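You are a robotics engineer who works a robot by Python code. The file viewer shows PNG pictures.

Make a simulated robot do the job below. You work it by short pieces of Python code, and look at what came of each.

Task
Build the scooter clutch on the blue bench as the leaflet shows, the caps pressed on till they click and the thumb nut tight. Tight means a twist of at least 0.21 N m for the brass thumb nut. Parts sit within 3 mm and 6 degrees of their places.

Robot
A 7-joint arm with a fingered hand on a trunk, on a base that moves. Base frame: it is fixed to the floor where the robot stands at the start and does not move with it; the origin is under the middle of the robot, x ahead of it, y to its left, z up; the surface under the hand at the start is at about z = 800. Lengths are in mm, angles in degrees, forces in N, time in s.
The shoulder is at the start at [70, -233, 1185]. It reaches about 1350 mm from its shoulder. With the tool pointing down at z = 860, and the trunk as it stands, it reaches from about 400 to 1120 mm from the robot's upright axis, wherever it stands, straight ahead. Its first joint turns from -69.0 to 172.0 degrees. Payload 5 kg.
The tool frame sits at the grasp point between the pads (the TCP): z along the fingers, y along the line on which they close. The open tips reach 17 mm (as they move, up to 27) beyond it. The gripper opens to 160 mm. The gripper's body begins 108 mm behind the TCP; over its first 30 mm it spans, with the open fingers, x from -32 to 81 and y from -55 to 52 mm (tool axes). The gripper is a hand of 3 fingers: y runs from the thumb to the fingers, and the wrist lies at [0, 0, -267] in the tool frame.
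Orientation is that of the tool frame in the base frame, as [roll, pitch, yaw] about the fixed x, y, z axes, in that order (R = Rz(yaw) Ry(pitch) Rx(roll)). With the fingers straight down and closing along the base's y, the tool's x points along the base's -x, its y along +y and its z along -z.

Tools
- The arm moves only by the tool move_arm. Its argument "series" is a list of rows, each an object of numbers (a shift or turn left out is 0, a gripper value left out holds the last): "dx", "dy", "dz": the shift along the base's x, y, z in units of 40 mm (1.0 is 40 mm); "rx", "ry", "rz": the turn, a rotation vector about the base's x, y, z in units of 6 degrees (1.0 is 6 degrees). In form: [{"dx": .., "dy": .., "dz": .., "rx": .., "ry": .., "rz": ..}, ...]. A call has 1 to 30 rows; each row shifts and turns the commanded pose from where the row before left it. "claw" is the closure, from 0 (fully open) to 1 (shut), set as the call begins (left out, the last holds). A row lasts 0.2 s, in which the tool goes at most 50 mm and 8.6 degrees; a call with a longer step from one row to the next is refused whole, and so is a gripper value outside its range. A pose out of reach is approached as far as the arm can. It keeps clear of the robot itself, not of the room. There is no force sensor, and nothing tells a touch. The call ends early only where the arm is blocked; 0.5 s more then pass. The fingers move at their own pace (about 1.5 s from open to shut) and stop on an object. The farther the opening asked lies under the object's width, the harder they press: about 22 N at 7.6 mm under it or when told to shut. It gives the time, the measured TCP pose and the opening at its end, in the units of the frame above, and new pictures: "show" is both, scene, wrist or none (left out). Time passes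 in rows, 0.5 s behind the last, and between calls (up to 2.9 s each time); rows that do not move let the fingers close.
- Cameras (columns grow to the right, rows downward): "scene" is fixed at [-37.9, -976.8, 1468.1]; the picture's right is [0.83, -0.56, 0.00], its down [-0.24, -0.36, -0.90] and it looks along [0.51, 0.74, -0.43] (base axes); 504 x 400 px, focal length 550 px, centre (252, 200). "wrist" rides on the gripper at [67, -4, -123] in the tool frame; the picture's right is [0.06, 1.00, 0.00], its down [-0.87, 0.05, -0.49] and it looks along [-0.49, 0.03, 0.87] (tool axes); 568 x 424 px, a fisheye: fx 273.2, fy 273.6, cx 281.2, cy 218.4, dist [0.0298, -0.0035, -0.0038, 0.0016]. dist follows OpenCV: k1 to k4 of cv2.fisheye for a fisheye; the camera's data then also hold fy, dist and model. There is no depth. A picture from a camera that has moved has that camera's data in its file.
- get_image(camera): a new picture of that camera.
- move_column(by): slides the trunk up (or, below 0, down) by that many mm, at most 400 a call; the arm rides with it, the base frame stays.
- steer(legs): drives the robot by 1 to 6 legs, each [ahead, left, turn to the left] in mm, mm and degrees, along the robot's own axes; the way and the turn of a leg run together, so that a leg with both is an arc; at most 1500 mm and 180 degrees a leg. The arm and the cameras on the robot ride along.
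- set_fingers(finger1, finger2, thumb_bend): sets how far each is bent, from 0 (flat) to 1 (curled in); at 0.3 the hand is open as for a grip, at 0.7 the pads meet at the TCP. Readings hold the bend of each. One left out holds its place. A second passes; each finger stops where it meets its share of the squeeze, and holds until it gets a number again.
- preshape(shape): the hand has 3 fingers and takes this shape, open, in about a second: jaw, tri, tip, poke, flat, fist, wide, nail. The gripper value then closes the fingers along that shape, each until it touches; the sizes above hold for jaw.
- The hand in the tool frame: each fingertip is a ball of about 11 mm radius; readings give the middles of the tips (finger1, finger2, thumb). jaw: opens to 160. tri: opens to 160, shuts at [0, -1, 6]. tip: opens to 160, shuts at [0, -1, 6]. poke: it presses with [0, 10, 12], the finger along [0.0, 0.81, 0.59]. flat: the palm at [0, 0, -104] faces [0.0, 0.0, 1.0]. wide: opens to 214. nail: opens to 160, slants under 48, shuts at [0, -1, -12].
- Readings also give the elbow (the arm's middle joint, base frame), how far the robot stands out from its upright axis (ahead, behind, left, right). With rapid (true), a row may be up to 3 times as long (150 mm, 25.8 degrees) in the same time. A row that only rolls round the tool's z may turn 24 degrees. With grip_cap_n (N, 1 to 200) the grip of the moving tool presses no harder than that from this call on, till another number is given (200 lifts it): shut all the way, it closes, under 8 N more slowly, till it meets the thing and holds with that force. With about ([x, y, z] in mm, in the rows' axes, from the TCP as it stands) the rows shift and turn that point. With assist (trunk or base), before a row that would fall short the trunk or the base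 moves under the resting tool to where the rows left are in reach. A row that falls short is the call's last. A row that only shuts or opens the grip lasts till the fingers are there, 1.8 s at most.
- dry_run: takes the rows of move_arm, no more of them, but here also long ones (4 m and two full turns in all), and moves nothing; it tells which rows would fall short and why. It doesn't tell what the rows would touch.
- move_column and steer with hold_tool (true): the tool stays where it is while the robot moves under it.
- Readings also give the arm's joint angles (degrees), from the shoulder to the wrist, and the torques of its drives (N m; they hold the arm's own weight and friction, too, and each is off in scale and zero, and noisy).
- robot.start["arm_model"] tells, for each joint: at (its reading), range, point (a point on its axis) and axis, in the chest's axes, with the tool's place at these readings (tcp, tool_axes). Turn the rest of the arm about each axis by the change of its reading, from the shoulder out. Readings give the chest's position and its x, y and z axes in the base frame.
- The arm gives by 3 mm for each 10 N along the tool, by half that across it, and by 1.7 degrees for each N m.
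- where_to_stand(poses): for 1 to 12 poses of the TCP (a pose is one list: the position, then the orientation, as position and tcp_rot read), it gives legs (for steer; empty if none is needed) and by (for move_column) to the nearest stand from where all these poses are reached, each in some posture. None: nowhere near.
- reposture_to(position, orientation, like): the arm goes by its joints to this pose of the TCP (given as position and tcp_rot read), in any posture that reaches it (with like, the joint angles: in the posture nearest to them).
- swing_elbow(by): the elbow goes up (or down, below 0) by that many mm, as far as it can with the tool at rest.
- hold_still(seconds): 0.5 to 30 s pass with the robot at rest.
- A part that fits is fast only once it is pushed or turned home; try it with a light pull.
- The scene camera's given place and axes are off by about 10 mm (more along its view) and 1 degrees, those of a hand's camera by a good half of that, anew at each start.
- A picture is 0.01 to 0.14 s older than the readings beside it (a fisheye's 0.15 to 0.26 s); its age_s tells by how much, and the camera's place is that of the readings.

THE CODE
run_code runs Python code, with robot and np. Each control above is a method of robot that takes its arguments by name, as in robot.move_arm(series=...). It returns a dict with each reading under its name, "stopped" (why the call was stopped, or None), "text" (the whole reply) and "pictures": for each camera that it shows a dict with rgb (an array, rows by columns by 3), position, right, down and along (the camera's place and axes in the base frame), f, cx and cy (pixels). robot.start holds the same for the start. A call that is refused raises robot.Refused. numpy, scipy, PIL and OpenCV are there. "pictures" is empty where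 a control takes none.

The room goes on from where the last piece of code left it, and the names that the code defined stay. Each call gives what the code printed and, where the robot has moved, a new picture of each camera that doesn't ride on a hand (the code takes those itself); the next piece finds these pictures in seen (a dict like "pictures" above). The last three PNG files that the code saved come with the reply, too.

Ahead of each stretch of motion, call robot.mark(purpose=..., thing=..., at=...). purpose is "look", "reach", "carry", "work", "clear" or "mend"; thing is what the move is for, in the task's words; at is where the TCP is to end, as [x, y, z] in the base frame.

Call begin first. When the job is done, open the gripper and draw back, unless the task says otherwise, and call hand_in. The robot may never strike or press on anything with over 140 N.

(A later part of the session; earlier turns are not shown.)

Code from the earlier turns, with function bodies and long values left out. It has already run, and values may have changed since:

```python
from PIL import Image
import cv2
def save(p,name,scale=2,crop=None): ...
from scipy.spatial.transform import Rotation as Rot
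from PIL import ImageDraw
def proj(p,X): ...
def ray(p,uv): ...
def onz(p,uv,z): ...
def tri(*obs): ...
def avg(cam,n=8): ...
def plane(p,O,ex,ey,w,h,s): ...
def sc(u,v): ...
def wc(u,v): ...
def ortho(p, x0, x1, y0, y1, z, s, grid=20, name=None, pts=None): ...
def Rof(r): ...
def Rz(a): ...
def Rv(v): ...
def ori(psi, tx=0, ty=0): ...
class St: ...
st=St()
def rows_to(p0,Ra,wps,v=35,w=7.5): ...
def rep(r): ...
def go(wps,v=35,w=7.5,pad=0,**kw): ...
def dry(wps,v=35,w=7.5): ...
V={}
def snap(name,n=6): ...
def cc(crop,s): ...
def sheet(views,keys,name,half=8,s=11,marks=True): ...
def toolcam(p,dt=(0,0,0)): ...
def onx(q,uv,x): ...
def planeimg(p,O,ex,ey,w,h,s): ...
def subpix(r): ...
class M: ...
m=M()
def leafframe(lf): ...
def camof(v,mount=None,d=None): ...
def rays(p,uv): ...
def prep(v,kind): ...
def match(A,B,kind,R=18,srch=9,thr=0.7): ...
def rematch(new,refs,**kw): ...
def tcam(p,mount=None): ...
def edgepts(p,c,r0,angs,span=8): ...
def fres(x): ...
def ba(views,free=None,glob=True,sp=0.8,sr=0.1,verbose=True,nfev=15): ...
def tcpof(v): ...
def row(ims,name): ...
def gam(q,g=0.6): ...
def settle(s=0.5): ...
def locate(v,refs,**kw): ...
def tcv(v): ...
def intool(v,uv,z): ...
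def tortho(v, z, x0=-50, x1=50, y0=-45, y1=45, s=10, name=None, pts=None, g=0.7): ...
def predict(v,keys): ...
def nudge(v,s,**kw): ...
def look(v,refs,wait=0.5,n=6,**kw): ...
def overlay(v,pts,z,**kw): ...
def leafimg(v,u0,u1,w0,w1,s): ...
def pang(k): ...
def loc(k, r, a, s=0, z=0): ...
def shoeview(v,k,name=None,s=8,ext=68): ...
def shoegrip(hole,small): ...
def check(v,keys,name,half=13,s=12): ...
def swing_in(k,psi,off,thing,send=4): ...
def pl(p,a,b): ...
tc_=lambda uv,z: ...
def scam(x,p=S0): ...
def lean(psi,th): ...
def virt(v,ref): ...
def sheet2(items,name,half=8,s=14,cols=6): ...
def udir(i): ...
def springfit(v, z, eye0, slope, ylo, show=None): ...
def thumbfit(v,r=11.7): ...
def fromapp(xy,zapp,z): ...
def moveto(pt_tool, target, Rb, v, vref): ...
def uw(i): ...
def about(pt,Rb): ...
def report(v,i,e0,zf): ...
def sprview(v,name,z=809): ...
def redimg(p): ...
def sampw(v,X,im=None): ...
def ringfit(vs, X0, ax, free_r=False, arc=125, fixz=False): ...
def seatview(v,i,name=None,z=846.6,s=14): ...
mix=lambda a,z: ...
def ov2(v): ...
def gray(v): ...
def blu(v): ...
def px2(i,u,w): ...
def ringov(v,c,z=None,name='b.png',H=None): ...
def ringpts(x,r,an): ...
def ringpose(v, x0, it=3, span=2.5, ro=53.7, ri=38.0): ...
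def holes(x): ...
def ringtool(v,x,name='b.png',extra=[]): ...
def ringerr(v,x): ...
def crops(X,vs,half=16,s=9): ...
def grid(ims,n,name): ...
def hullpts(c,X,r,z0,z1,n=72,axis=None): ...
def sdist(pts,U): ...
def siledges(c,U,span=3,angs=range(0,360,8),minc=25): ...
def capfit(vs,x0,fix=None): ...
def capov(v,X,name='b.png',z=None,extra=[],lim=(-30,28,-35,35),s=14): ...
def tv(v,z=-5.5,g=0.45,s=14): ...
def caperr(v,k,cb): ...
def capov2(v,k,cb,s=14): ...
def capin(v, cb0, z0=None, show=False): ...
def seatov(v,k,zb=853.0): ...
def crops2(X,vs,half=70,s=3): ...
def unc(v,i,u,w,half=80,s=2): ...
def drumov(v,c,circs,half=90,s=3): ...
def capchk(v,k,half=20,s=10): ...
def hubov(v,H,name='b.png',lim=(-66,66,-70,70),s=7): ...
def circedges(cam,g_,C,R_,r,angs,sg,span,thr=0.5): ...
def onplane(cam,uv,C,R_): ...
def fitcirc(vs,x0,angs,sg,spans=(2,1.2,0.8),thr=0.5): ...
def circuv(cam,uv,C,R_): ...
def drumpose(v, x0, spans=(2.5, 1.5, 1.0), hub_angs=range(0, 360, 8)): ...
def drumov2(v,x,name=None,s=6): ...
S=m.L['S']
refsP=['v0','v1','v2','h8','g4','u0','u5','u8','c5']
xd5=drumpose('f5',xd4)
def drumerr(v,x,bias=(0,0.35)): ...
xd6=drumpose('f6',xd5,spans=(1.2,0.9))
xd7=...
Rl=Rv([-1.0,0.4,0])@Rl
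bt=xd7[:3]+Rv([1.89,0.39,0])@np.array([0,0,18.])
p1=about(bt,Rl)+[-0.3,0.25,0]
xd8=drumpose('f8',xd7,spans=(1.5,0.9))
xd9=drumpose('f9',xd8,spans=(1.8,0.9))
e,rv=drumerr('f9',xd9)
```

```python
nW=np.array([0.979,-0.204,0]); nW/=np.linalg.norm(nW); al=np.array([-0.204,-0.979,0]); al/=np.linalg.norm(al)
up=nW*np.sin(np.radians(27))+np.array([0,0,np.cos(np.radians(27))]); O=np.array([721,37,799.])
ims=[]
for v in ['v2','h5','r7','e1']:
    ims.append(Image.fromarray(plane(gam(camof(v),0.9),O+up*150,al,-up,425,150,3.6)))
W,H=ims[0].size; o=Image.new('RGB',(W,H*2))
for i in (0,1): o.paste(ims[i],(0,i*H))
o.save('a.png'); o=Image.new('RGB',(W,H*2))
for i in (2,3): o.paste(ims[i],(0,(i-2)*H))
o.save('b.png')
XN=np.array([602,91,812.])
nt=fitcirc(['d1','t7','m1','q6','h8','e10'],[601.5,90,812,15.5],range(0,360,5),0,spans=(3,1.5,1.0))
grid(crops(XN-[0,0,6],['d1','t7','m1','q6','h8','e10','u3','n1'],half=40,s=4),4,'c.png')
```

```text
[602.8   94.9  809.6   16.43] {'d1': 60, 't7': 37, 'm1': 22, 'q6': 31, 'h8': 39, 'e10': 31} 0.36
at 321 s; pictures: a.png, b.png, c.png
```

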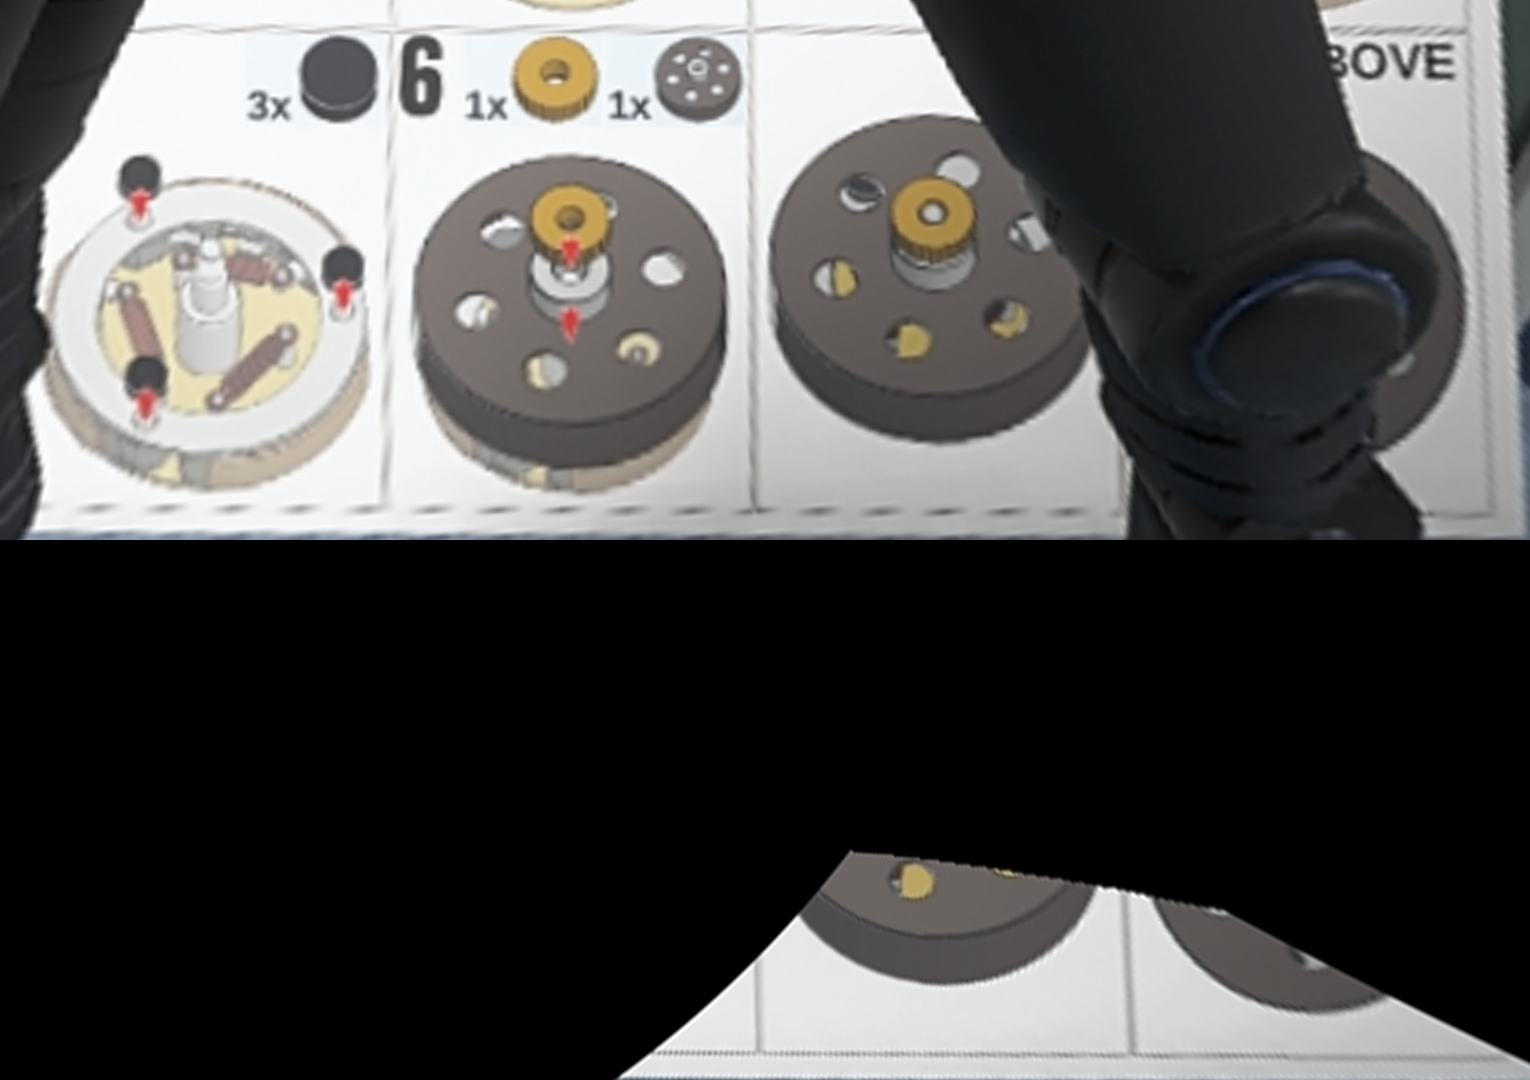

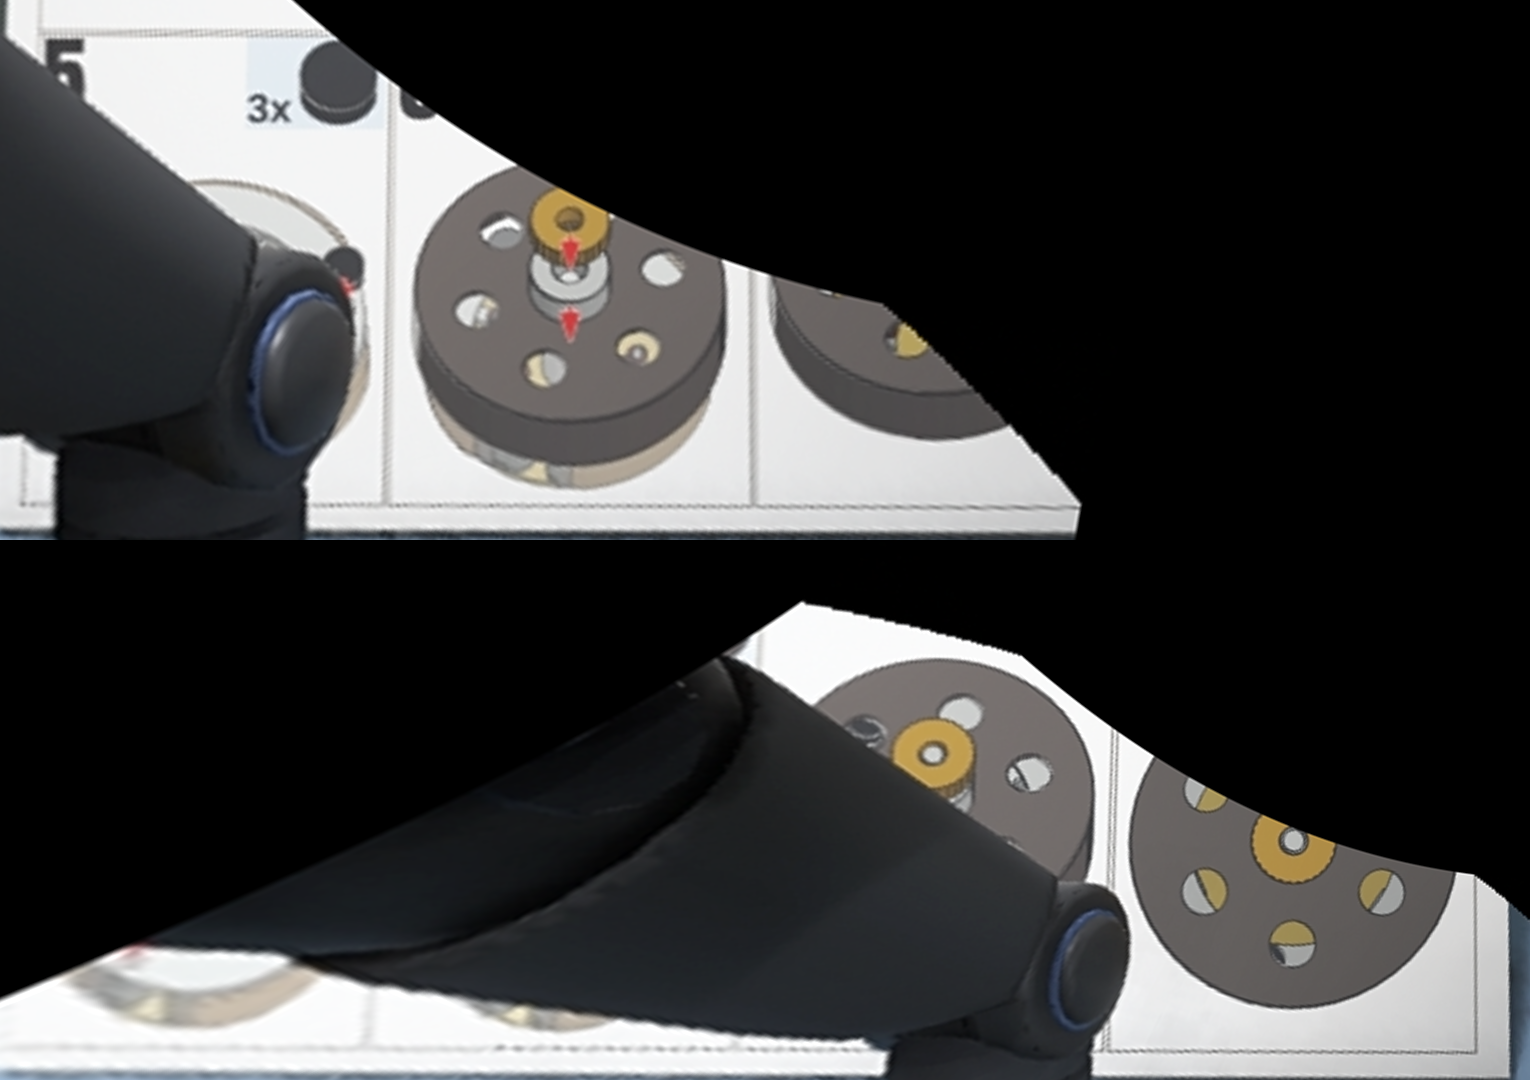

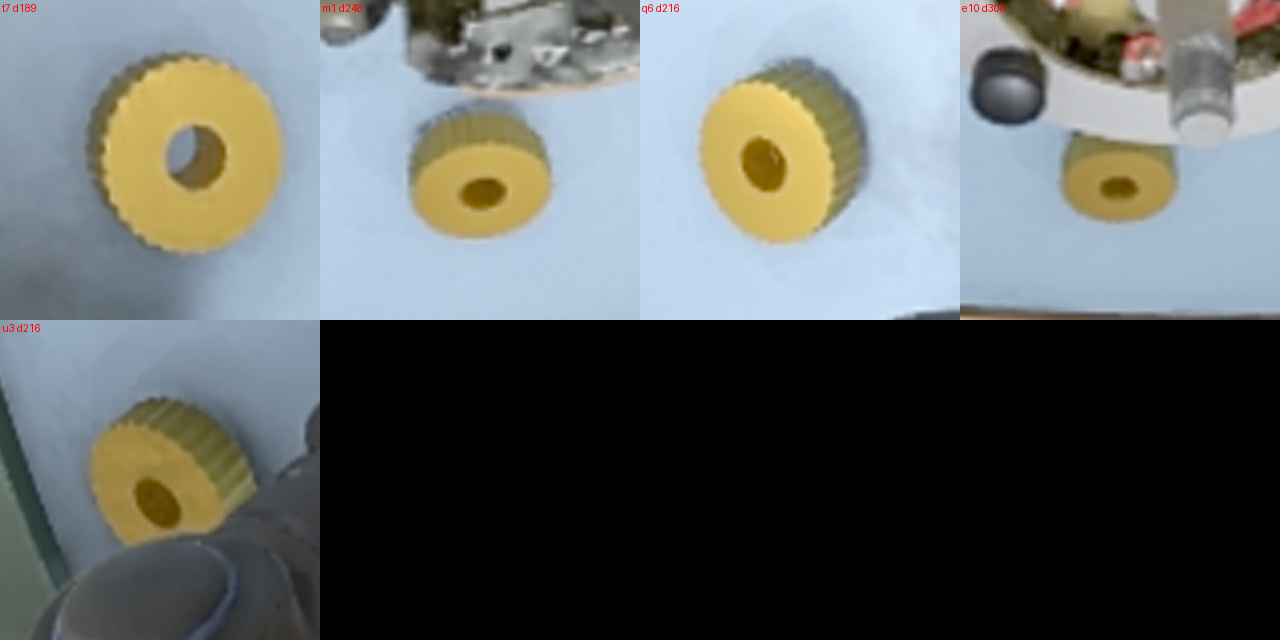

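```python
def facing(v,C,half=70):
    d=camof(v)['position']-C; a=np.degrees(np.arctan2(d[1],d[0])); return a+np.arange(-half,half+1,7.)
C_=np.array([602,92,812.])
nb=fitcirc(['t7','m1','q6','e10','u3','f8','u1'],[602,92,812,5.2],range(0,360,10),1,spans=(2.5,1.5,1.0))
nr=fitcirc(['t7','m1','q6','e10','d1'],np.r_[nb[:3],16.2],lambda v:facing(v,C_,80)+180,0,spans=(1.5,1.0))
def nutov(v,X,half=40,s=6):
    cam=camof(v); uv=proj(cam,X-[0,0,6]); a=gam(cam,0.9)['rgb']; M=np.array([[s,0,-(uv[0]-half)*s],[0,s,-(uv[1]-half)*s]]); im=Image.fromarray(cv2.warpAffine(a,M,(2*half*s,2*half*s),flags=cv2.INTER_CUBIC)); d=ImageDraw.Draw(im)
    for p_ in (np.r_[hullpts(cam,X,16.3,799.2,X[2],60),hullpts(cam,X,5.3,X[2],X[2],24)]-uv+half)*s: d.ellipse([p_[0]-1,p_[1]-1,p_[0]+1,p_[1]+1],fill=(255,0,255))
    return im
grid([nutov(v,nb[:3]) for v in ['t7','m1','q6']],3,'a.png')
print(st.last['joint angles'])
```

```text
[603.08  94.91 812.71   5.23] {'t7': 36, 'm1': 36, 'q6': 36, 'e10': 36, 'u3': 36, 'f8': 36, 'u1': 26} 0.15
[603.12  94.73 812.8   15.59] {'t7': 11, 'm1': 23, 'q6': 23, 'e10': 23, 'd1': 16} 0.16
[111.1, 24.8, -108.9, 127.0, -69.3, 8.0, 112.7]
at 321 s; pictures: a.png
```

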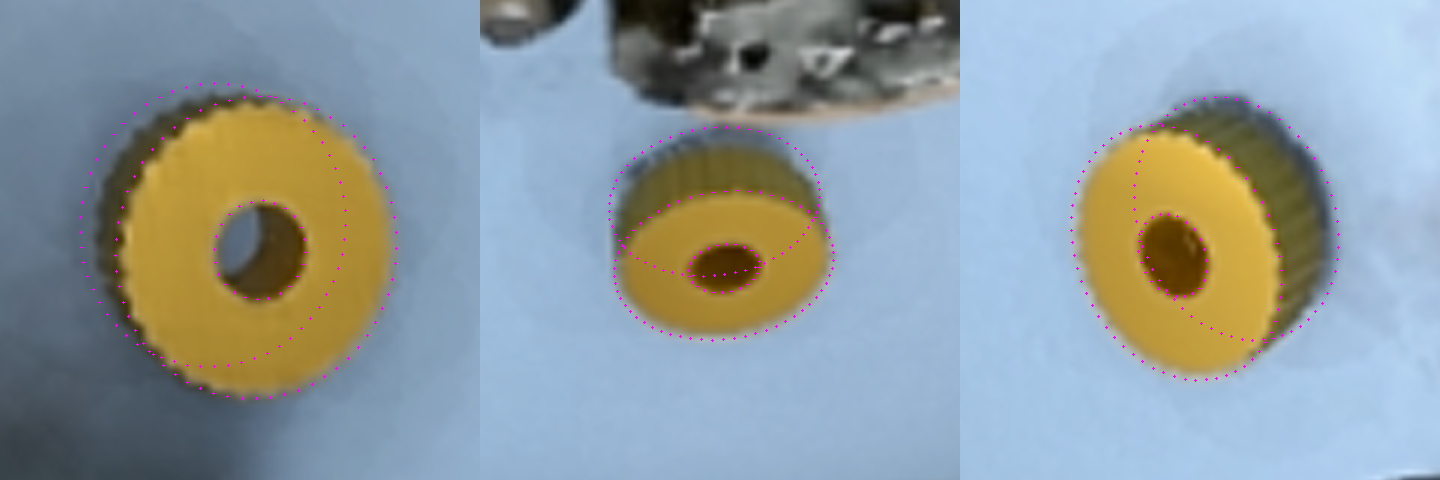

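```python
P,Rr=tcpof('f9'); ax=Rr.T@(np.r_[S[:2],880]-P)
Rn=Rz(30.2)@Rl
robot.mark(purpose='work',thing='drum',at=[float(x) for x in about(ax,Rn)])
go([(about(ax,Rz(7.5)@Rl)+[-0.2,0,1.3],Rz(7.5)@Rl),(about(ax,Rn)+[-0.2,0,1.3],Rn)],v=5,w=6)
robot.mark(purpose='clear',thing='drum',at=[float(st.p[0]),float(st.p[1]),910.0])
r=robot.move_arm(series=[{'dx':0.0}]*2,claw=1-44/160); rep(r)
look('f10',refsP+['f5']); P,Rr=tcpof('f10'); xd10=drumpose('f10',np.r_[Rr.T@(np.r_[S[:2],882.6]-P),xd9[3:]],spans=(2,1.2,0.9)); e,rv=drumerr('f10',xd10); drumov2('f10',xd10,'b.png')
hd=Rr@Rv([xd10[3],xd10[4],0])@np.array([np.cos(np.radians(xd10[5])),np.sin(np.radians(xd10[5])),0]); print('hole angle',np.degrees(np.arctan2(hd[1],hd[0]))%60)
```

```text
t 322.7 pos [574.6 -19.1 869.5] err [-0.3  2.2  1.1] roterr [ 0.09 -0.04  0.41] gap 19.6 stop None
   j [112.0, 24.7, -110.2, 126.3, -67.6, 9.6, 81.6] tq [58.65, -7.52, 14.58, -9.55, -0.16, -2.58, 0.39] tips [[15.1, 18.6, -12.8], [-15.1, 18.8, -11.9], [0.2, -24.4, -13.6]]
t 324.4 pos [574.2 -20.2 867.5] err [-0.7  1.1 -0.9] roterr [-0.01 -0.07  0.21] gap 46.4 stop None
   j [112.0, 24.5, -110.3, 126.2, -67.7, 9.5, 81.7] tq [55.76, -8.26, 14.04, -7.54, 0.2, -0.72, 0.13] tips [[15.5, 32.5, -13.1], [-14.2, 31.6, -11.1], [-0.1, -38.3, -12.3]]
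t 324.9 pos [574.2 -20.  867.3] err [-0.7  1.3 -1.1] roterr [-0.01 -0.07  0.21] gap 46.4 stop None
   j [112.0, 24.5, -110.3, 126.2, -67.7, 9.5, 81.7] tq [55.46, -7.26, 13.96, -7.57, 0.17, -0.89, 0.27] tips [[15.5, 32.5, -13.1], [-14.2, 31.6, -11.1], [-0.6, -35.5, -13.0]]
{('f10', 'v0', 't'): 25, ('f10', 'v1', 't'): 20, ('f10', 'v2', 't'): 11, ('f10', 'h8', 't'): 11, ('f10', 'g4', 't'): 3, ('f10', 'u0', 't'): 16, ('f10', 'u5', 't'): 7, ('f10', 'u8', 't'): 10, ('f10', 'c5', 't'): 6, ('f10', 'f5', 't'): 11, ('f10', 'v0', 'l'): 12, ('f10', 'v1', 'l'): 9, ('f10', 'v2', 'l'): 12, ('f10', 'h8', 'l'): 2, ('f10', 'g4', 'l'): 1, ('f10', 'u0', 'l'): 9, ('f10', 'u5', 'l'): 9, ('f10', 'u8', 'l'): 10, ('f10', 'c5', 'l'): 9, ('f10', 'f5', 'l'): 8}
f10 d [ 0.22 -0.16  0.8  -0.02  0.03  0.06] sd [0.1  0.06 0.11 0.02 0.03 0.01] | tcp-cmd [ 0.4   1.3  -0.87] [ 0.04 -0.11  0.32]
{'f10-v0t': (25, 0.14), 'f10-v1t': (20, 0.09), 'f10-v2t': (11, 0.16), 'f10-h8t': (11, 0.12), 'f10-g4t': (3, 0.12), 'f10-u0t': (16, 0.06), 'f10-u5t': (7, 0.12), 'f10-u8t': (10, 0.17), 'f10-c5t': (6, 0.1), 'f10-f5t': (11, 0.08), 'f10-v0l': (12, 0.04), 'f10-v1l': (9, 0.03), 'f10-v2l': (12, 0.03), 'f10-h8l': (2, 0.11), 'f10-g4l': (1, 0.07), 'f10-u0l': (9, 0.04), 'f10-u5l': (9, 0.02), 'f10-u8l': (10, 0.03), 'f10-c5l': (9, 0.03), 'f10-f5l': (8, 0.04)}
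f10 drum [  1.09   1.03 -15.06   2.24   0.89  30.97] [26, 12, 28, 24, 14, 14, 23] [0.01, 0.2, 0.05, -0.01, -0.02, -0.09, -0.06] 0.13
bore mouth - shaft top [  0.31   0.09 -31.09] hub top [  0.33   0.13 -13.09] skirt centre [  0.28   0.03 -60.09] to level turn [ 0.12 -0.06  0.  ]
hole angle 47.5540509013197
at 325 s; pictures: scene, b.png
```

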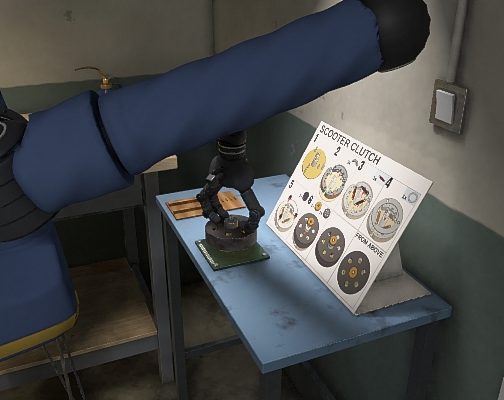

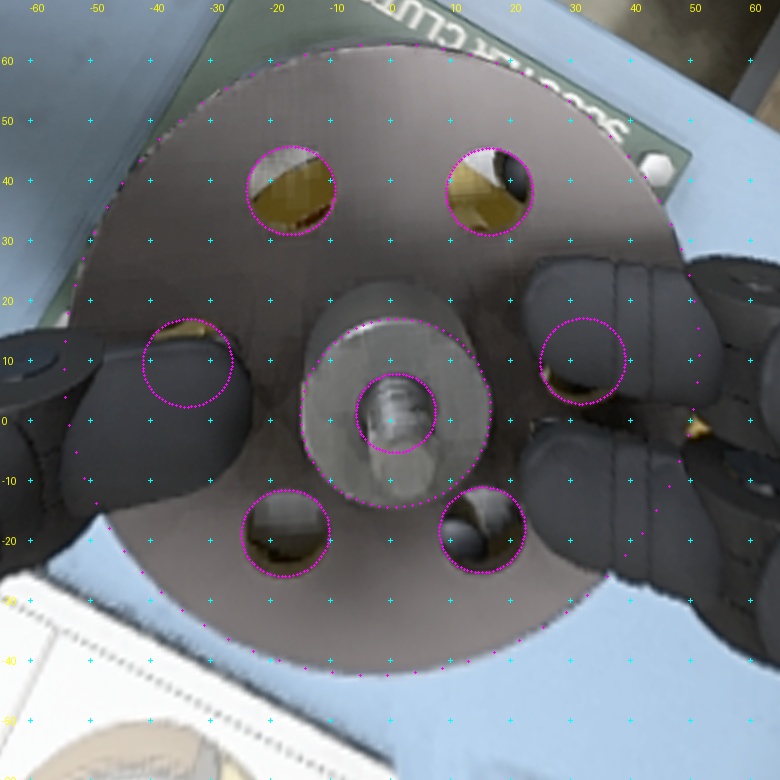

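```python
XN=np.array([603.1,94.85,812.75]); Rc=ori(78.2); nutT=np.array([0,1.3,-13.0]); gN=XN-Rc@nutT; print(gN)
p0=st.p.copy(); hov=gN+[0.6,-1.5,25]
go((p0+[0,0,22],ori(20)),v=12)
robot.mark(purpose='reach',thing='thumb nut',at=[float(x) for x in gN])
go([(p0+[2,8,42],ori(30)),(np.r_[p0[:2]*0.4+hov[:2]*0.6,908],ori(66)),(np.r_[hov[:2],880],Rc),(hov,Rc)],v=22,w=8)
refsN=['v0','v1','n1','u1','d1','m4','r7','e10','t7']
look('w1',refsN)
def nutv(v,X,name=None,lim=(-35,35,-45,45),s=10):
    P,Rr=tcpof(v); t=Rr.T@(X-P)
    return overlay(v,[(X,5.2),(X,15.7),(X-[0,0,10.9],15.7)],t[2],x0=lim[0],x1=lim[1],y0=lim[2],y1=lim[3],s=s,name=name)
P,Rr=tcpof('w1'); print(Rr.T@(XN-P)); nutv('w1',XN,'b.png'); save(V['w1'],'a.png',2)
```

```text
[604.37252761  94.58415513 799.75      ]
t 325.7 pos [573.5 -19.5 888.5] err [-1.4  1.8 -1.9] roterr [-0.15 -0.16 -0.  ] gap 42.3 stop None
   j [114.0, 23.2, -109.4, 126.1, -69.9, 11.9, 81.3] tq [54.97, -5.24, 13.28, -9.4, -0.13, -0.63, 0.23] tips [[15.5, 32.5, -13.1], [-14.2, 31.6, -11.1], [0.7, -34.2, -13.8]]
t 328.7 pos [603.7  95.  823.5] err [-1.3  1.9 -1.2] roterr [-0.12 -0.08  0.1 ] gap 42.3 stop None
   j [110.4, 9.4, -113.8, 114.5, -63.9, 9.9, 24.9] tq [62.19, -0.53, 12.49, -8.15, -0.09, -0.88, 0.34] tips [[15.5, 32.5, -13.1], [-14.2, 31.6, -11.1], [0.7, -34.2, -13.8]]
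t 329.2 pos [603.6  94.8 823.9] err [-1.4  1.7 -0.9] roterr [-0.14 -0.18  0.1 ] gap 42.3 stop None
   j [110.4, 9.4, -113.8, 114.5, -63.8, 9.8, 24.9] tq [60.61, -2.31, 15.04, -7.23, -0.14, -0.81, 0.52] tips [[15.5, 32.5, -13.1], [-14.2, 31.6, -11.1], [0.7, -34.2, -13.8]]
{('w1', 'v0', 't'): 8, ('w1', 'v1', 't'): 8, ('w1', 'n1', 't'): 3, ('w1', 'u1', 't'): 4, ('w1', 'd1', 't'): 1, ('w1', 'm4', 't'): 2, ('w1', 'r7', 't'): 2, ('w1', 'e10', 't'): 4, ('w1', 't7', 't'): 1}
w1 d [ 0.99 -0.06  0.35  0.03  0.13  0.13] sd [0.16 0.16 0.2  0.05 0.03 0.03] | tcp-cmd [-0.33  1.96 -1.75] [-0.05 -0.11  0.14]
{'w1-v0t': (8, 0.11), 'w1-v1t': (8, 0.15), 'w1-n1t': (3, 0.23), 'w1-u1t': (4, 0.06), 'w1-d1t': (1, 0.11), 'w1-m4t': (2, 0.05), 'w1-r7t': (2, 0.31), 'w1-e10t': (4, 0.16), 'w1-t7t': (1, 0.24)}
[ 0.49592384  1.4953569  10.24639556]
at 329 s; pictures: scene, b.png, a.png
```

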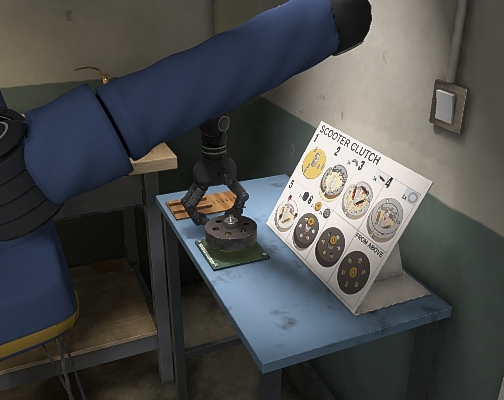

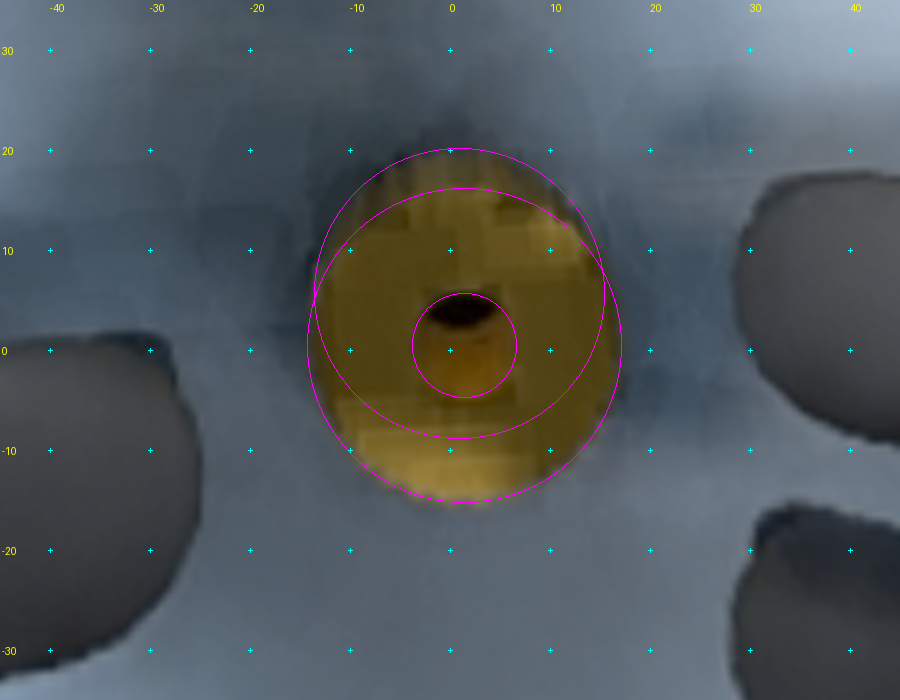

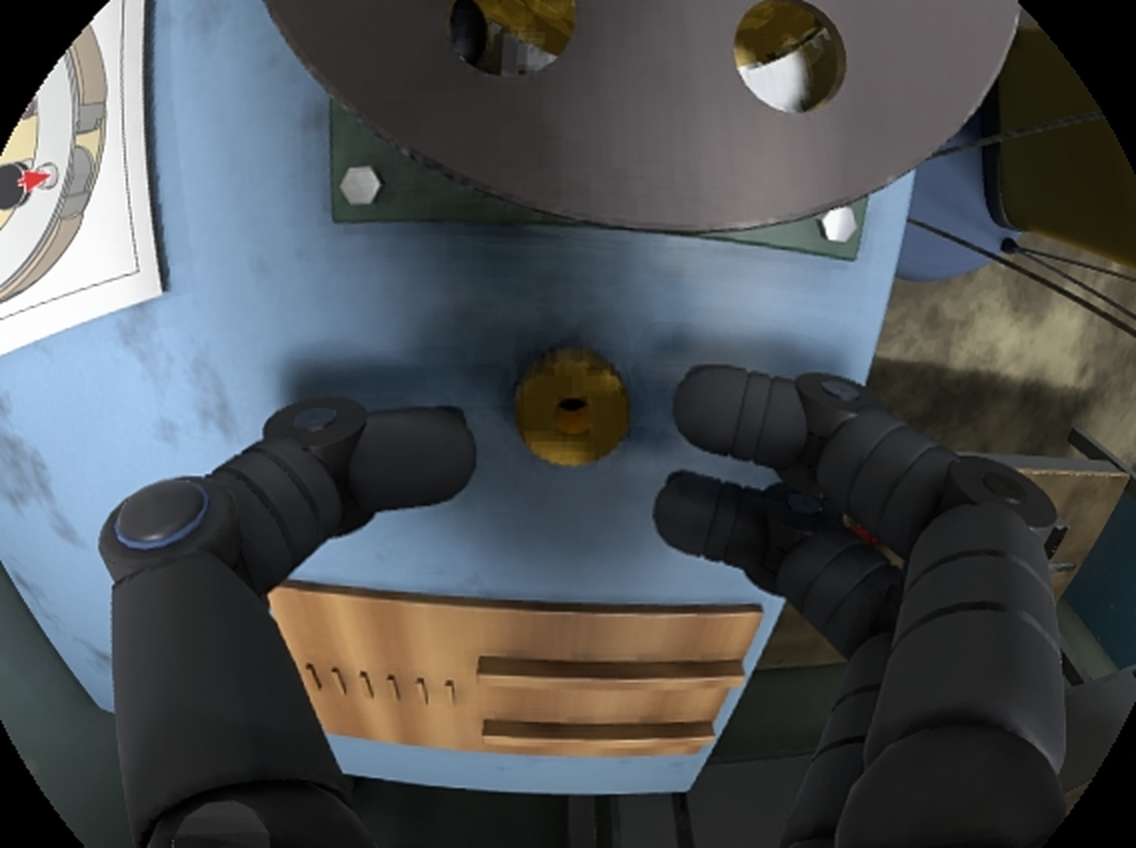

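```python
g=moveto(np.array([0,1.3,-12.9]),XN,Rc,0,'w1'); print(g-st.p)
go((g,Rc),v=7)
look('w2',refsN+['w1']); P,Rr=tcpof('w2'); t=Rr.T@(XN-P); print(t)
if abs(t[0])<1.6 and abs(t[1]-1.3)<2.5 and -14<t[2]<-11.6:
    r=robot.move_arm(series=[{'dx':0.0}]*4,claw=1,grip_cap_n=10); rep(r)
    look('w3',refsN+['w1'],wait=0.5); P,Rr=tcpof('w3'); print(Rr.T@(XN-P))
    robot.mark(purpose='carry',thing='thumb nut',at=[float(S[0]),float(S[1]),896.0])
    go((st.p+[0,0,24],Rc),v=7)
    look('w4',refsN+['w1'])
    row([tortho(v,-13,x0=-25,x1=27,y0=-24,y1=26,s=11,g=0.6) for v in ['w2','w3','w4']],'b.png')
```

```text
[ -0.24580908  -0.46813982 -23.14649337]
t 330.4 pos [603.7  95.5 800.1] err [-1.   2.9 -1.5] roterr [-0.14 -0.18  0.1 ] gap 42.3 stop None
   j [108.8, 8.9, -115.1, 114.2, -62.9, 7.9, 24.8] tq [60.15, -2.47, 13.94, -7.5, -0.08, -0.71, 0.29] tips [[15.5, 32.5, -13.1], [-14.2, 31.6, -11.1], [0.7, -34.2, -13.8]]
t 330.9 pos [603.5  95.5 799.8] err [-1.2  2.9 -1.8] roterr [-0.14 -0.18  0.1 ] gap 42.3 stop None
   j [108.7, 8.9, -115.1, 114.2, -62.9, 7.8, 24.8] tq [62.37, -1.51, 14.52, -8.64, -0.19, -0.57, 0.11] tips [[15.5, 32.5, -13.1], [-14.2, 31.6, -11.1], [0.7, -34.2, -13.8]]
{('w2', 'v0', 't'): 4, ('w2', 'v1', 't'): 3, ('w2', 'n1', 't'): 1, ('w2', 'u1', 't'): 4, ('w2', 'd1', 't'): 1, ('w2', 'm4', 't'): 2, ('w2', 'r7', 't'): 1, ('w2', 'e10', 't'): 2, ('w2', 'w1', 't'): 7}
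w2 d [ 0.25 -0.54 -0.51 -0.   -0.03  0.1 ] sd [0.21 0.17 0.26 0.07 0.05 0.03] | tcp-cmd [-1.3   1.98 -2.25] [-0.13 -0.14  0.08]
{'w2-v0t': (4, 0.14), 'w2-v1t': (3, 0.14), 'w2-n1t': (1, 0.53), 'w2-u1t': (4, 0.07), 'w2-d1t': (1, 0.1), 'w2-m4t': (2, 0.24), 'w2-r7t': (1, 0.41), 'w2-e10t': (2, 0.25), 'w2-w1t': (7, 0.05)}
[ -0.1541559    0.33403405 -13.39887849]
t 333.1 pos [603.5  95.5 799.6] err [-1.2  2.9 -2. ] roterr [-0.14 -0.18  0.1 ] gap 20.8 stop None
   j [108.7, 8.9, -115.1, 114.2, -62.9, 7.8, 24.8] tq [62.37, -1.7, 16.49, -9.63, -0.15, -0.82, -0.09] tips [[14.9, 18.7, -12.4], [-14.7, 19.7, -12.2], [0.7, -25.1, -14.4]]
t 333.6 pos [603.5  95.5 799.7] err [-1.2  2.9 -1.9] roterr [-0.14 -0.18  0.1 ] gap 20.8 stop None
   j [108.7, 8.9, -115.1, 114.2, -62.9, 7.8, 24.8] tq [61.1, -1.04, 15.87, -7.36, -0.27, -0.88, 0.2] tips [[14.9, 18.7, -12.4], [-14.7, 19.7, -12.2], [0.7, -25.1, -14.4]]
{('w3', 'v0', 't'): 5, ('w3', 'v1', 't'): 3, ('w3', 'n1', 't'): 2, ('w3', 'u1', 't'): 5, ('w3', 'r7', 't'): 1, ('w3', 'e10', 't'): 2, ('w3', 'w1', 't'): 8}
w3 d [-0.16 -0.57  0.33 -0.03  0.06  0.08] sd [0.23 0.17 0.38 0.07 0.07 0.03] | tcp-cmd [-1.86  1.89 -1.65] [-0.16 -0.05  0.06]
{'w3-v0t': (5, 0.15), 'w3-v1t': (3, 0.14), 'w3-n1t': (2, 0.3), 'w3-u1t': (5, 0.04), 'w3-r7t': (1, 0.47), 'w3-e10t': (2, 0.2), 'w3-w1t': (8, 0.05)}
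[ -0.35023618  -0.17863217 -12.79666484]
t 334.9 pos [602.7  94.1 825.3] err [-2.   1.5 -0.3] roterr [-0.04 -0.2   0.1 ] gap 20.8 stop None
   j [110.3, 9.6, -113.7, 114.8, -63.9, 9.7, 25.1] tq [61.44, -2.19, 14.87, -8.22, -0.35, -0.68, 0.12] tips [[14.9, 18.7, -12.4], [-14.7, 19.7, -12.2], [0.7, -25.1, -14.4]]
t 335.4 pos [602.8  93.9 825.3] err [-1.9  1.3 -0.3] roterr [-0.14 -0.18  0.1 ] gap 20.8 stop None
   j [110.3, 9.6, -113.7, 114.8, -63.9, 9.7, 25.1] tq [61.16, -2.6, 14.68, -8.28, -0.15, -1.02, 0.24] tips [[14.9, 18.7, -12.4], [-14.7, 19.7, -12.2], [0.7, -25.1, -14.4]]
{('w4', 'v0', 't'): 8, ('w4', 'v1', 't'): 7, ('w4', 'n1', 't'): 2, ('w4', 'u1', 't'): 7, ('w4', 'm4', 't'): 3, ('w4', 'r7', 't'): 2, ('w4', 'e10', 't'): 4, ('w4', 'w1', 't'): 18}
w4 d [-0.08 -0.12 -0.15 -0.05  0.07  0.13] sd [0.13 0.12 0.18 0.04 0.02 0.02] | tcp-cmd [-1.34  1.33 -1.52] [-0.07 -0.11  0.12]
{'w4-v0t': (8, 0.09), 'w4-v1t': (7, 0.11), 'w4-n1t': (2, 0.18), 'w4-u1t': (7, 0.05), 'w4-m4t': (3, 0.11), 'w4-r7t': (2, 0.36), 'w4-e10t': (4, 0.11), 'w4-w1t': (18, 0.09)}
at 335 s; pictures: scene, b.png
```

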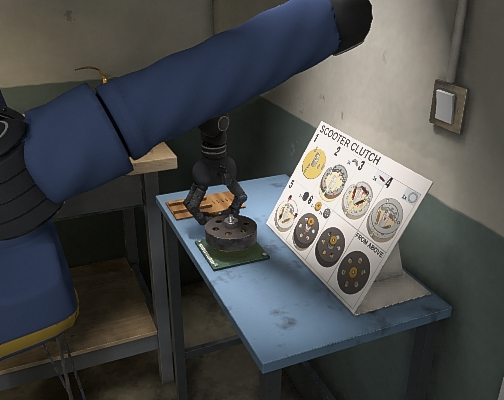

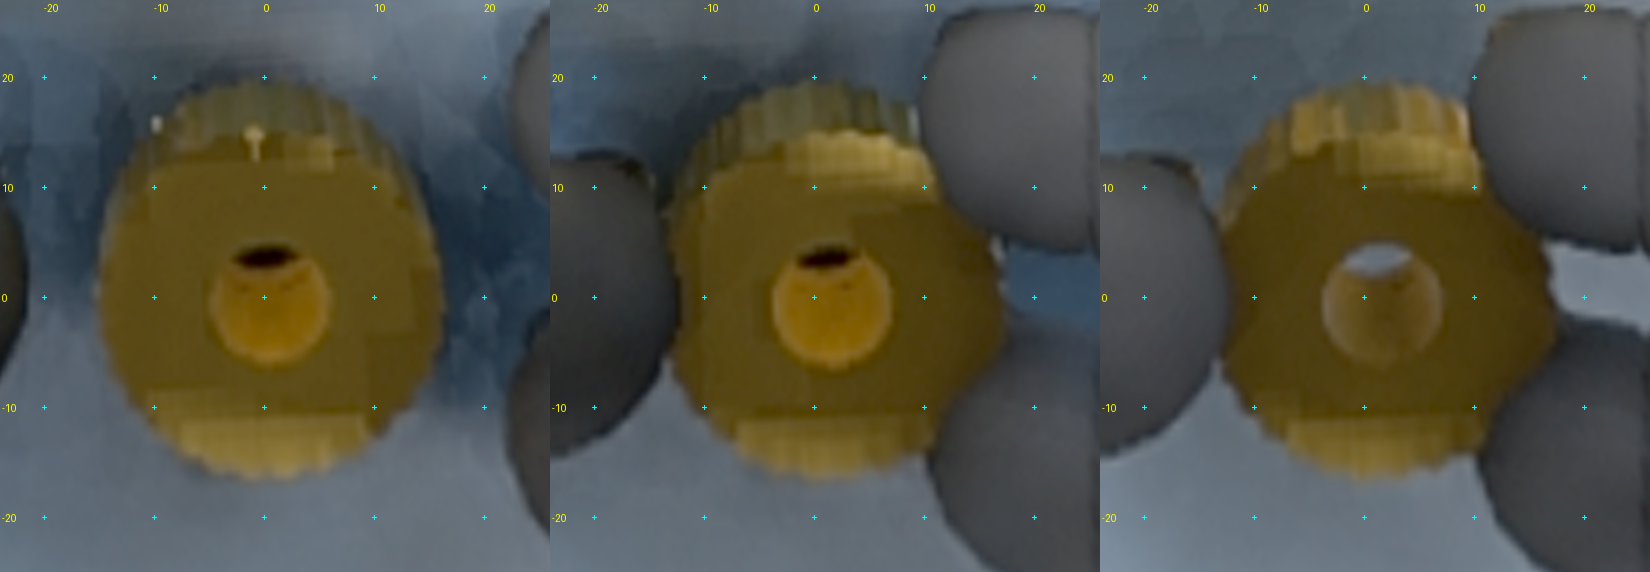

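```python
S=np.array(m.L['S']); print(S)
nb=np.array([-0.6,1.4,0.5])
Rn=ori(258)
tgt=S+[0,0,7]-Rn@nb-np.array([-1,1.5,-1.0])
wps=[(np.array([603,86,880]),ori(118)),(np.array([592,45,914]),ori(175)),(tgt+[2,8,10],ori(240)),(tgt,Rn)]
rows=rows_to(st.p,st.R,wps,35,8.4); print(len(rows),tgt)
d=robot.dry_run(series=rows); print(d['text'])
```

```text
[573.69411887 -20.1170928  895.73383987]
23 [573.44945925 -20.73912788 904.23383987]
every row is in reach
fingertips at the last pose, as now bent (base frame): [[593.0, -8.0, 915.0], [588.0, -38.0, 915.0], [547.0, -14.0, 916.0]]
at 335 s; pictures: scene
```

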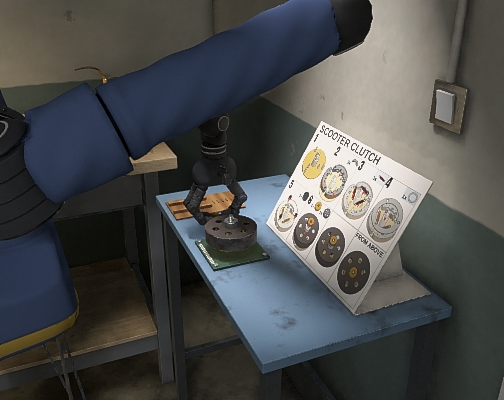

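```python
robot.mark(purpose='carry',thing='thumb nut',at=[573.5,-20.7,895])
go(wps,35,8.4)
P,Rr=look('x0',refsP+['h5','q1','r7','m4','t7'])
print(P,np.degrees(Rot.from_matrix(Rr@st.R.T).as_rotvec()),'nut bottom-S',P+Rr@nb-S)
save(V['x0'],'a.png',2)
overlay('x0',[(S,5),(P+Rr@[-0.6,1.4,-13],5.2),(P+Rr@[-0.6,1.4,-13],15.7)],-13,x0=-35,x1=45,y0=-45,y1=45,name='b.png')
```

```text
t 340.3 pos [571.6 -18.  903.7] err [-1.8  2.7 -0.5] roterr [-0.13  0.33  0.3 ] gap 20.3 stop None
   j [128.9, 16.7, -126.2, 126.9, -50.4, 17.1, -154.1] tq [54.22, -5.6, 11.51, -9.94, 0.0, -0.72, 0.26] tips [[14.9, 18.7, -12.4], [-15.8, 18.7, -12.8], [-0.1, -24.8, -12.1]]
t 340.8 pos [571.6 -17.9 903.8] err [-1.8  2.8 -0.4] roterr [-0.13  0.33  0.2 ] gap 20.3 stop None
   j [128.9, 16.7, -126.2, 126.9, -50.4, 17.1, -154.0] tq [51.98, -3.72, 11.41, -10.76, -0.08, -0.76, 0.31] tips [[14.9, 18.7, -12.4], [-15.8, 18.7, -12.8], [-0.1, -24.8, -12.1]]
{('x0', 'v0', 't'): 15, ('x0', 'v1', 't'): 18, ('x0', 'v2', 't'): 14, ('x0', 'h8', 't'): 15, ('x0', 'g4', 't'): 6, ('x0', 'u0', 't'): 5, ('x0', 'u5', 't'): 10, ('x0', 'u8', 't'): 9, ('x0', 'c5', 't'): 12, ('x0', 'h5', 't'): 13, ('x0', 'q1', 't'): 9, ('x0', 'r7', 't'): 4, ('x0', 'm4', 't'): 2, ('x0', 't7', 't'): 5, ('x0', 'v0', 'l'): 11, ('x0', 'v1', 'l'): 12, ('x0', 'v2', 'l'): 13, ('x0', 'h8', 'l'): 1, ('x0', 'g4', 'l'): 1, ('x0', 'u0', 'l'): 8, ('x0', 'u5', 'l'): 11, ('x0', 'u8', 'l'): 12, ('x0', 'c5', 'l'): 11, ('x0', 'q1', 'l'): 1, ('x0', 'm4', 'l'): 8, ('x0', 't7', 'l'): 3}
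x0 d [-1.02  0.68 -0.02 -0.11 -0.08  0.15] sd [0.12 0.07 0.08 0.02 0.03 0.01] | tcp-cmd [-1.88  1.9  -2.13] [-0.25  0.21  0.2 ]
{'x0-v0t': (15, 0.11), 'x0-v1t': (18, 0.11), 'x0-v2t': (14, 0.09), 'x0-h8t': (15, 0.16), 'x0-g4t': (6, 0.09), 'x0-u0t': (5, 0.19), 'x0-u5t': (10, 0.1), 'x0-u8t': (9, 0.08), 'x0-c5t': (12, 0.07), 'x0-h5t': (13, 0.15), 'x0-q1t': (9, 0.14), 'x0-r7t': (4, 0.21), 'x0-m4t': (2, 0.15), 'x0-t7t': (5, 0.18), 'x0-v0l': (11, 0.04), 'x0-v1l': (12, 0.04), 'x0-v2l': (13, 0.05), 'x0-h8l': (1, 0.06), 'x0-g4l': (1, 0.04), 'x0-u0l': (8, 0.02), 'x0-u5l': (11, 0.04), 'x0-u8l': (12, 0.03), 'x0-c5l': (11, 0.04), 'x0-q1l': (1, 0.14), 'x0-m4l': (8, 0.05), 'x0-t7l': (3, 0.07)}
[571.56702456 -18.84200152 902.10632095] [-0.25101987  0.20790601  0.20031999] nut bottom-S [-0.88118443  0.39928814  5.87180412]
at 341 s; pictures: scene, a.png, b.png
```

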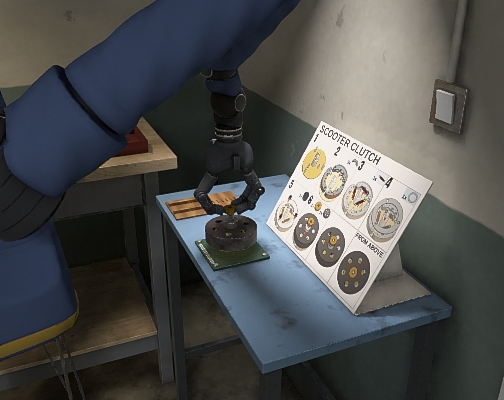

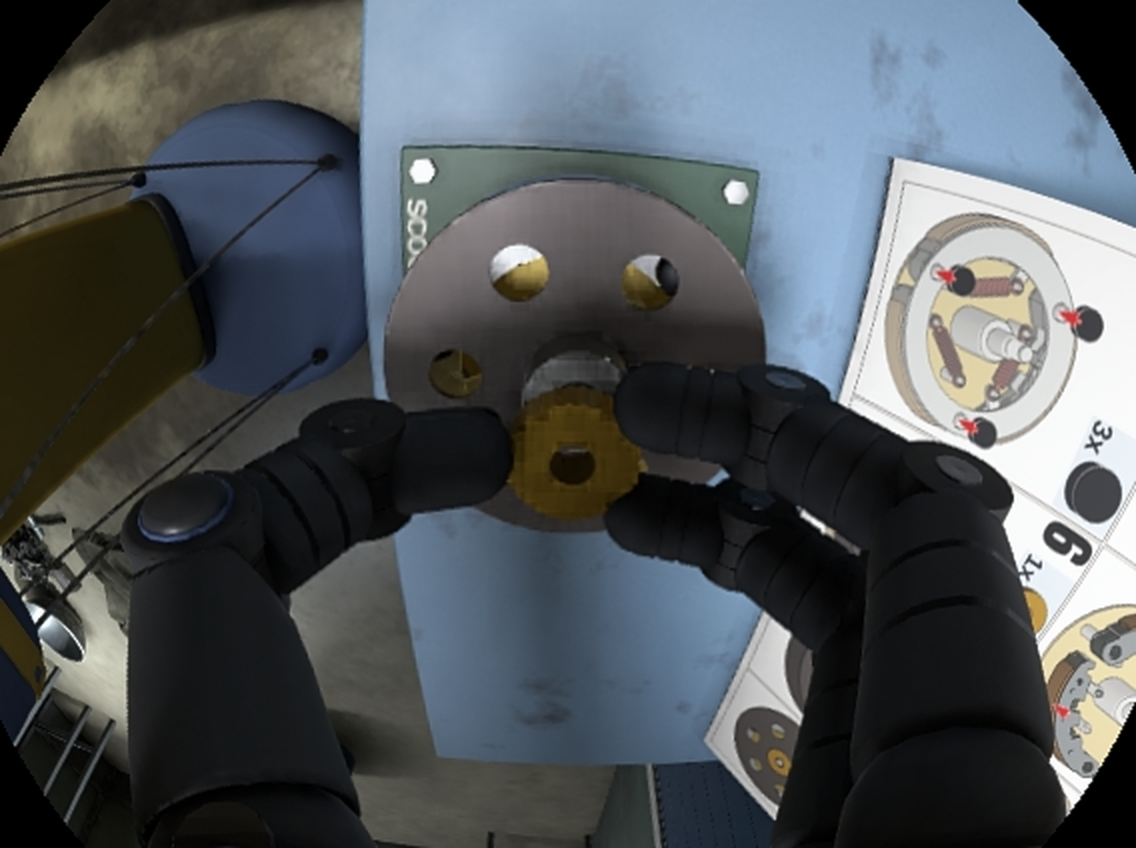

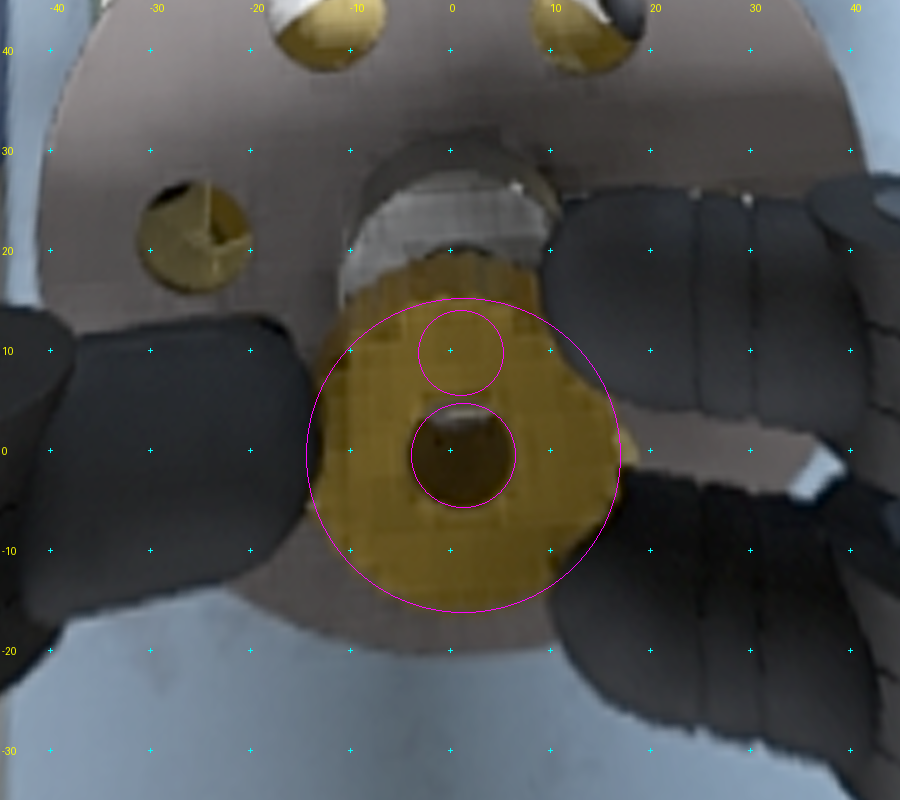

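```python
Rn=Rv([0.2,-0.2,0])@ori(258)
p1=moveto(nb,S+[0,0,1.5],Rn,0,'x0'); p2=p1-[0,0,3.5]
go([(p1,Rn),(p2,Rn)],v=3)
RF=refsP+['h5','q1','r7','m4','t7','x0']
def nutlook(v,refs=None,pic=True):
    import io,contextlib
    with contextlib.redirect_stdout(io.StringIO()) as f:
        P,Rr=look(v,refs or RF)
    print([l for l in f.getvalue().split('\n') if l.startswith(v+' d') or l.startswith('t ') or l.startswith('   j')])
    print('tcp',P.round(2),'tcp-cmd',(P-st.p).round(2),'rot',np.degrees(Rot.from_matrix(Rr@st.R.T).as_rotvec()).round(2),'nut bottom-S',(P+Rr@nb-S).round(2))
    if pic:
        save(V[v],'a.png',2)
        overlay(v,[(S,5),(P+Rr@[-0.6,1.4,-13],5.2),(P+Rr@[-0.6,1.4,-13],15.7)],-13,x0=-35,x1=45,y0=-45,y1=45,name='b.png')
    return P,Rr
P,Rr=nutlook('x1')
```

```text
t 341.9 pos [572.8 -20.  896. ] err [-1.5  1.1 -0.4] roterr [0.02 0.26 0.  ] gap 20.4 stop None
   j [128.3, 17.0, -126.6, 127.0, -50.1, 16.0, -154.3] tq [52.72, -4.4, 10.09, -11.3, 0.02, -1.11, 0.19] tips [[14.9, 18.7, -12.4], [-14.9, 20.5, -12.1], [0.0, -24.6, -13.1]]
['t 342.4 pos [572.7 -20.  896.1] err [-1.6  1.1 -0.3] roterr [0.02 0.26 0.  ] gap 20.4 stop None', '   j [128.3, 17.0, -126.6, 127.0, -50.1, 16.0, -154.3] tq [53.39, -5.47, 9.83, -11.04, -0.19, -0.9, 0.25] tips [[14.9, 18.7, -12.4], [-14.9, 20.5, -12.1], [0.0, -24.6, -13.1]]', 'x1 d [ 0.54  0.77 -0.36 -0.07 -0.09  0.04] sd [0.1  0.06 0.07 0.01 0.02 0.01] | tcp-cmd [-1.26  0.38 -0.97] [0.01 0.17 0.15]']
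tcp [573.07 -20.76 895.39] tcp-cmd [-1.26  0.38 -0.97] rot [0.01 0.17 0.15] nut bottom-S [ 0.62 -1.52 -0.85]
at 342 s; pictures: scene, a.png, b.png
```

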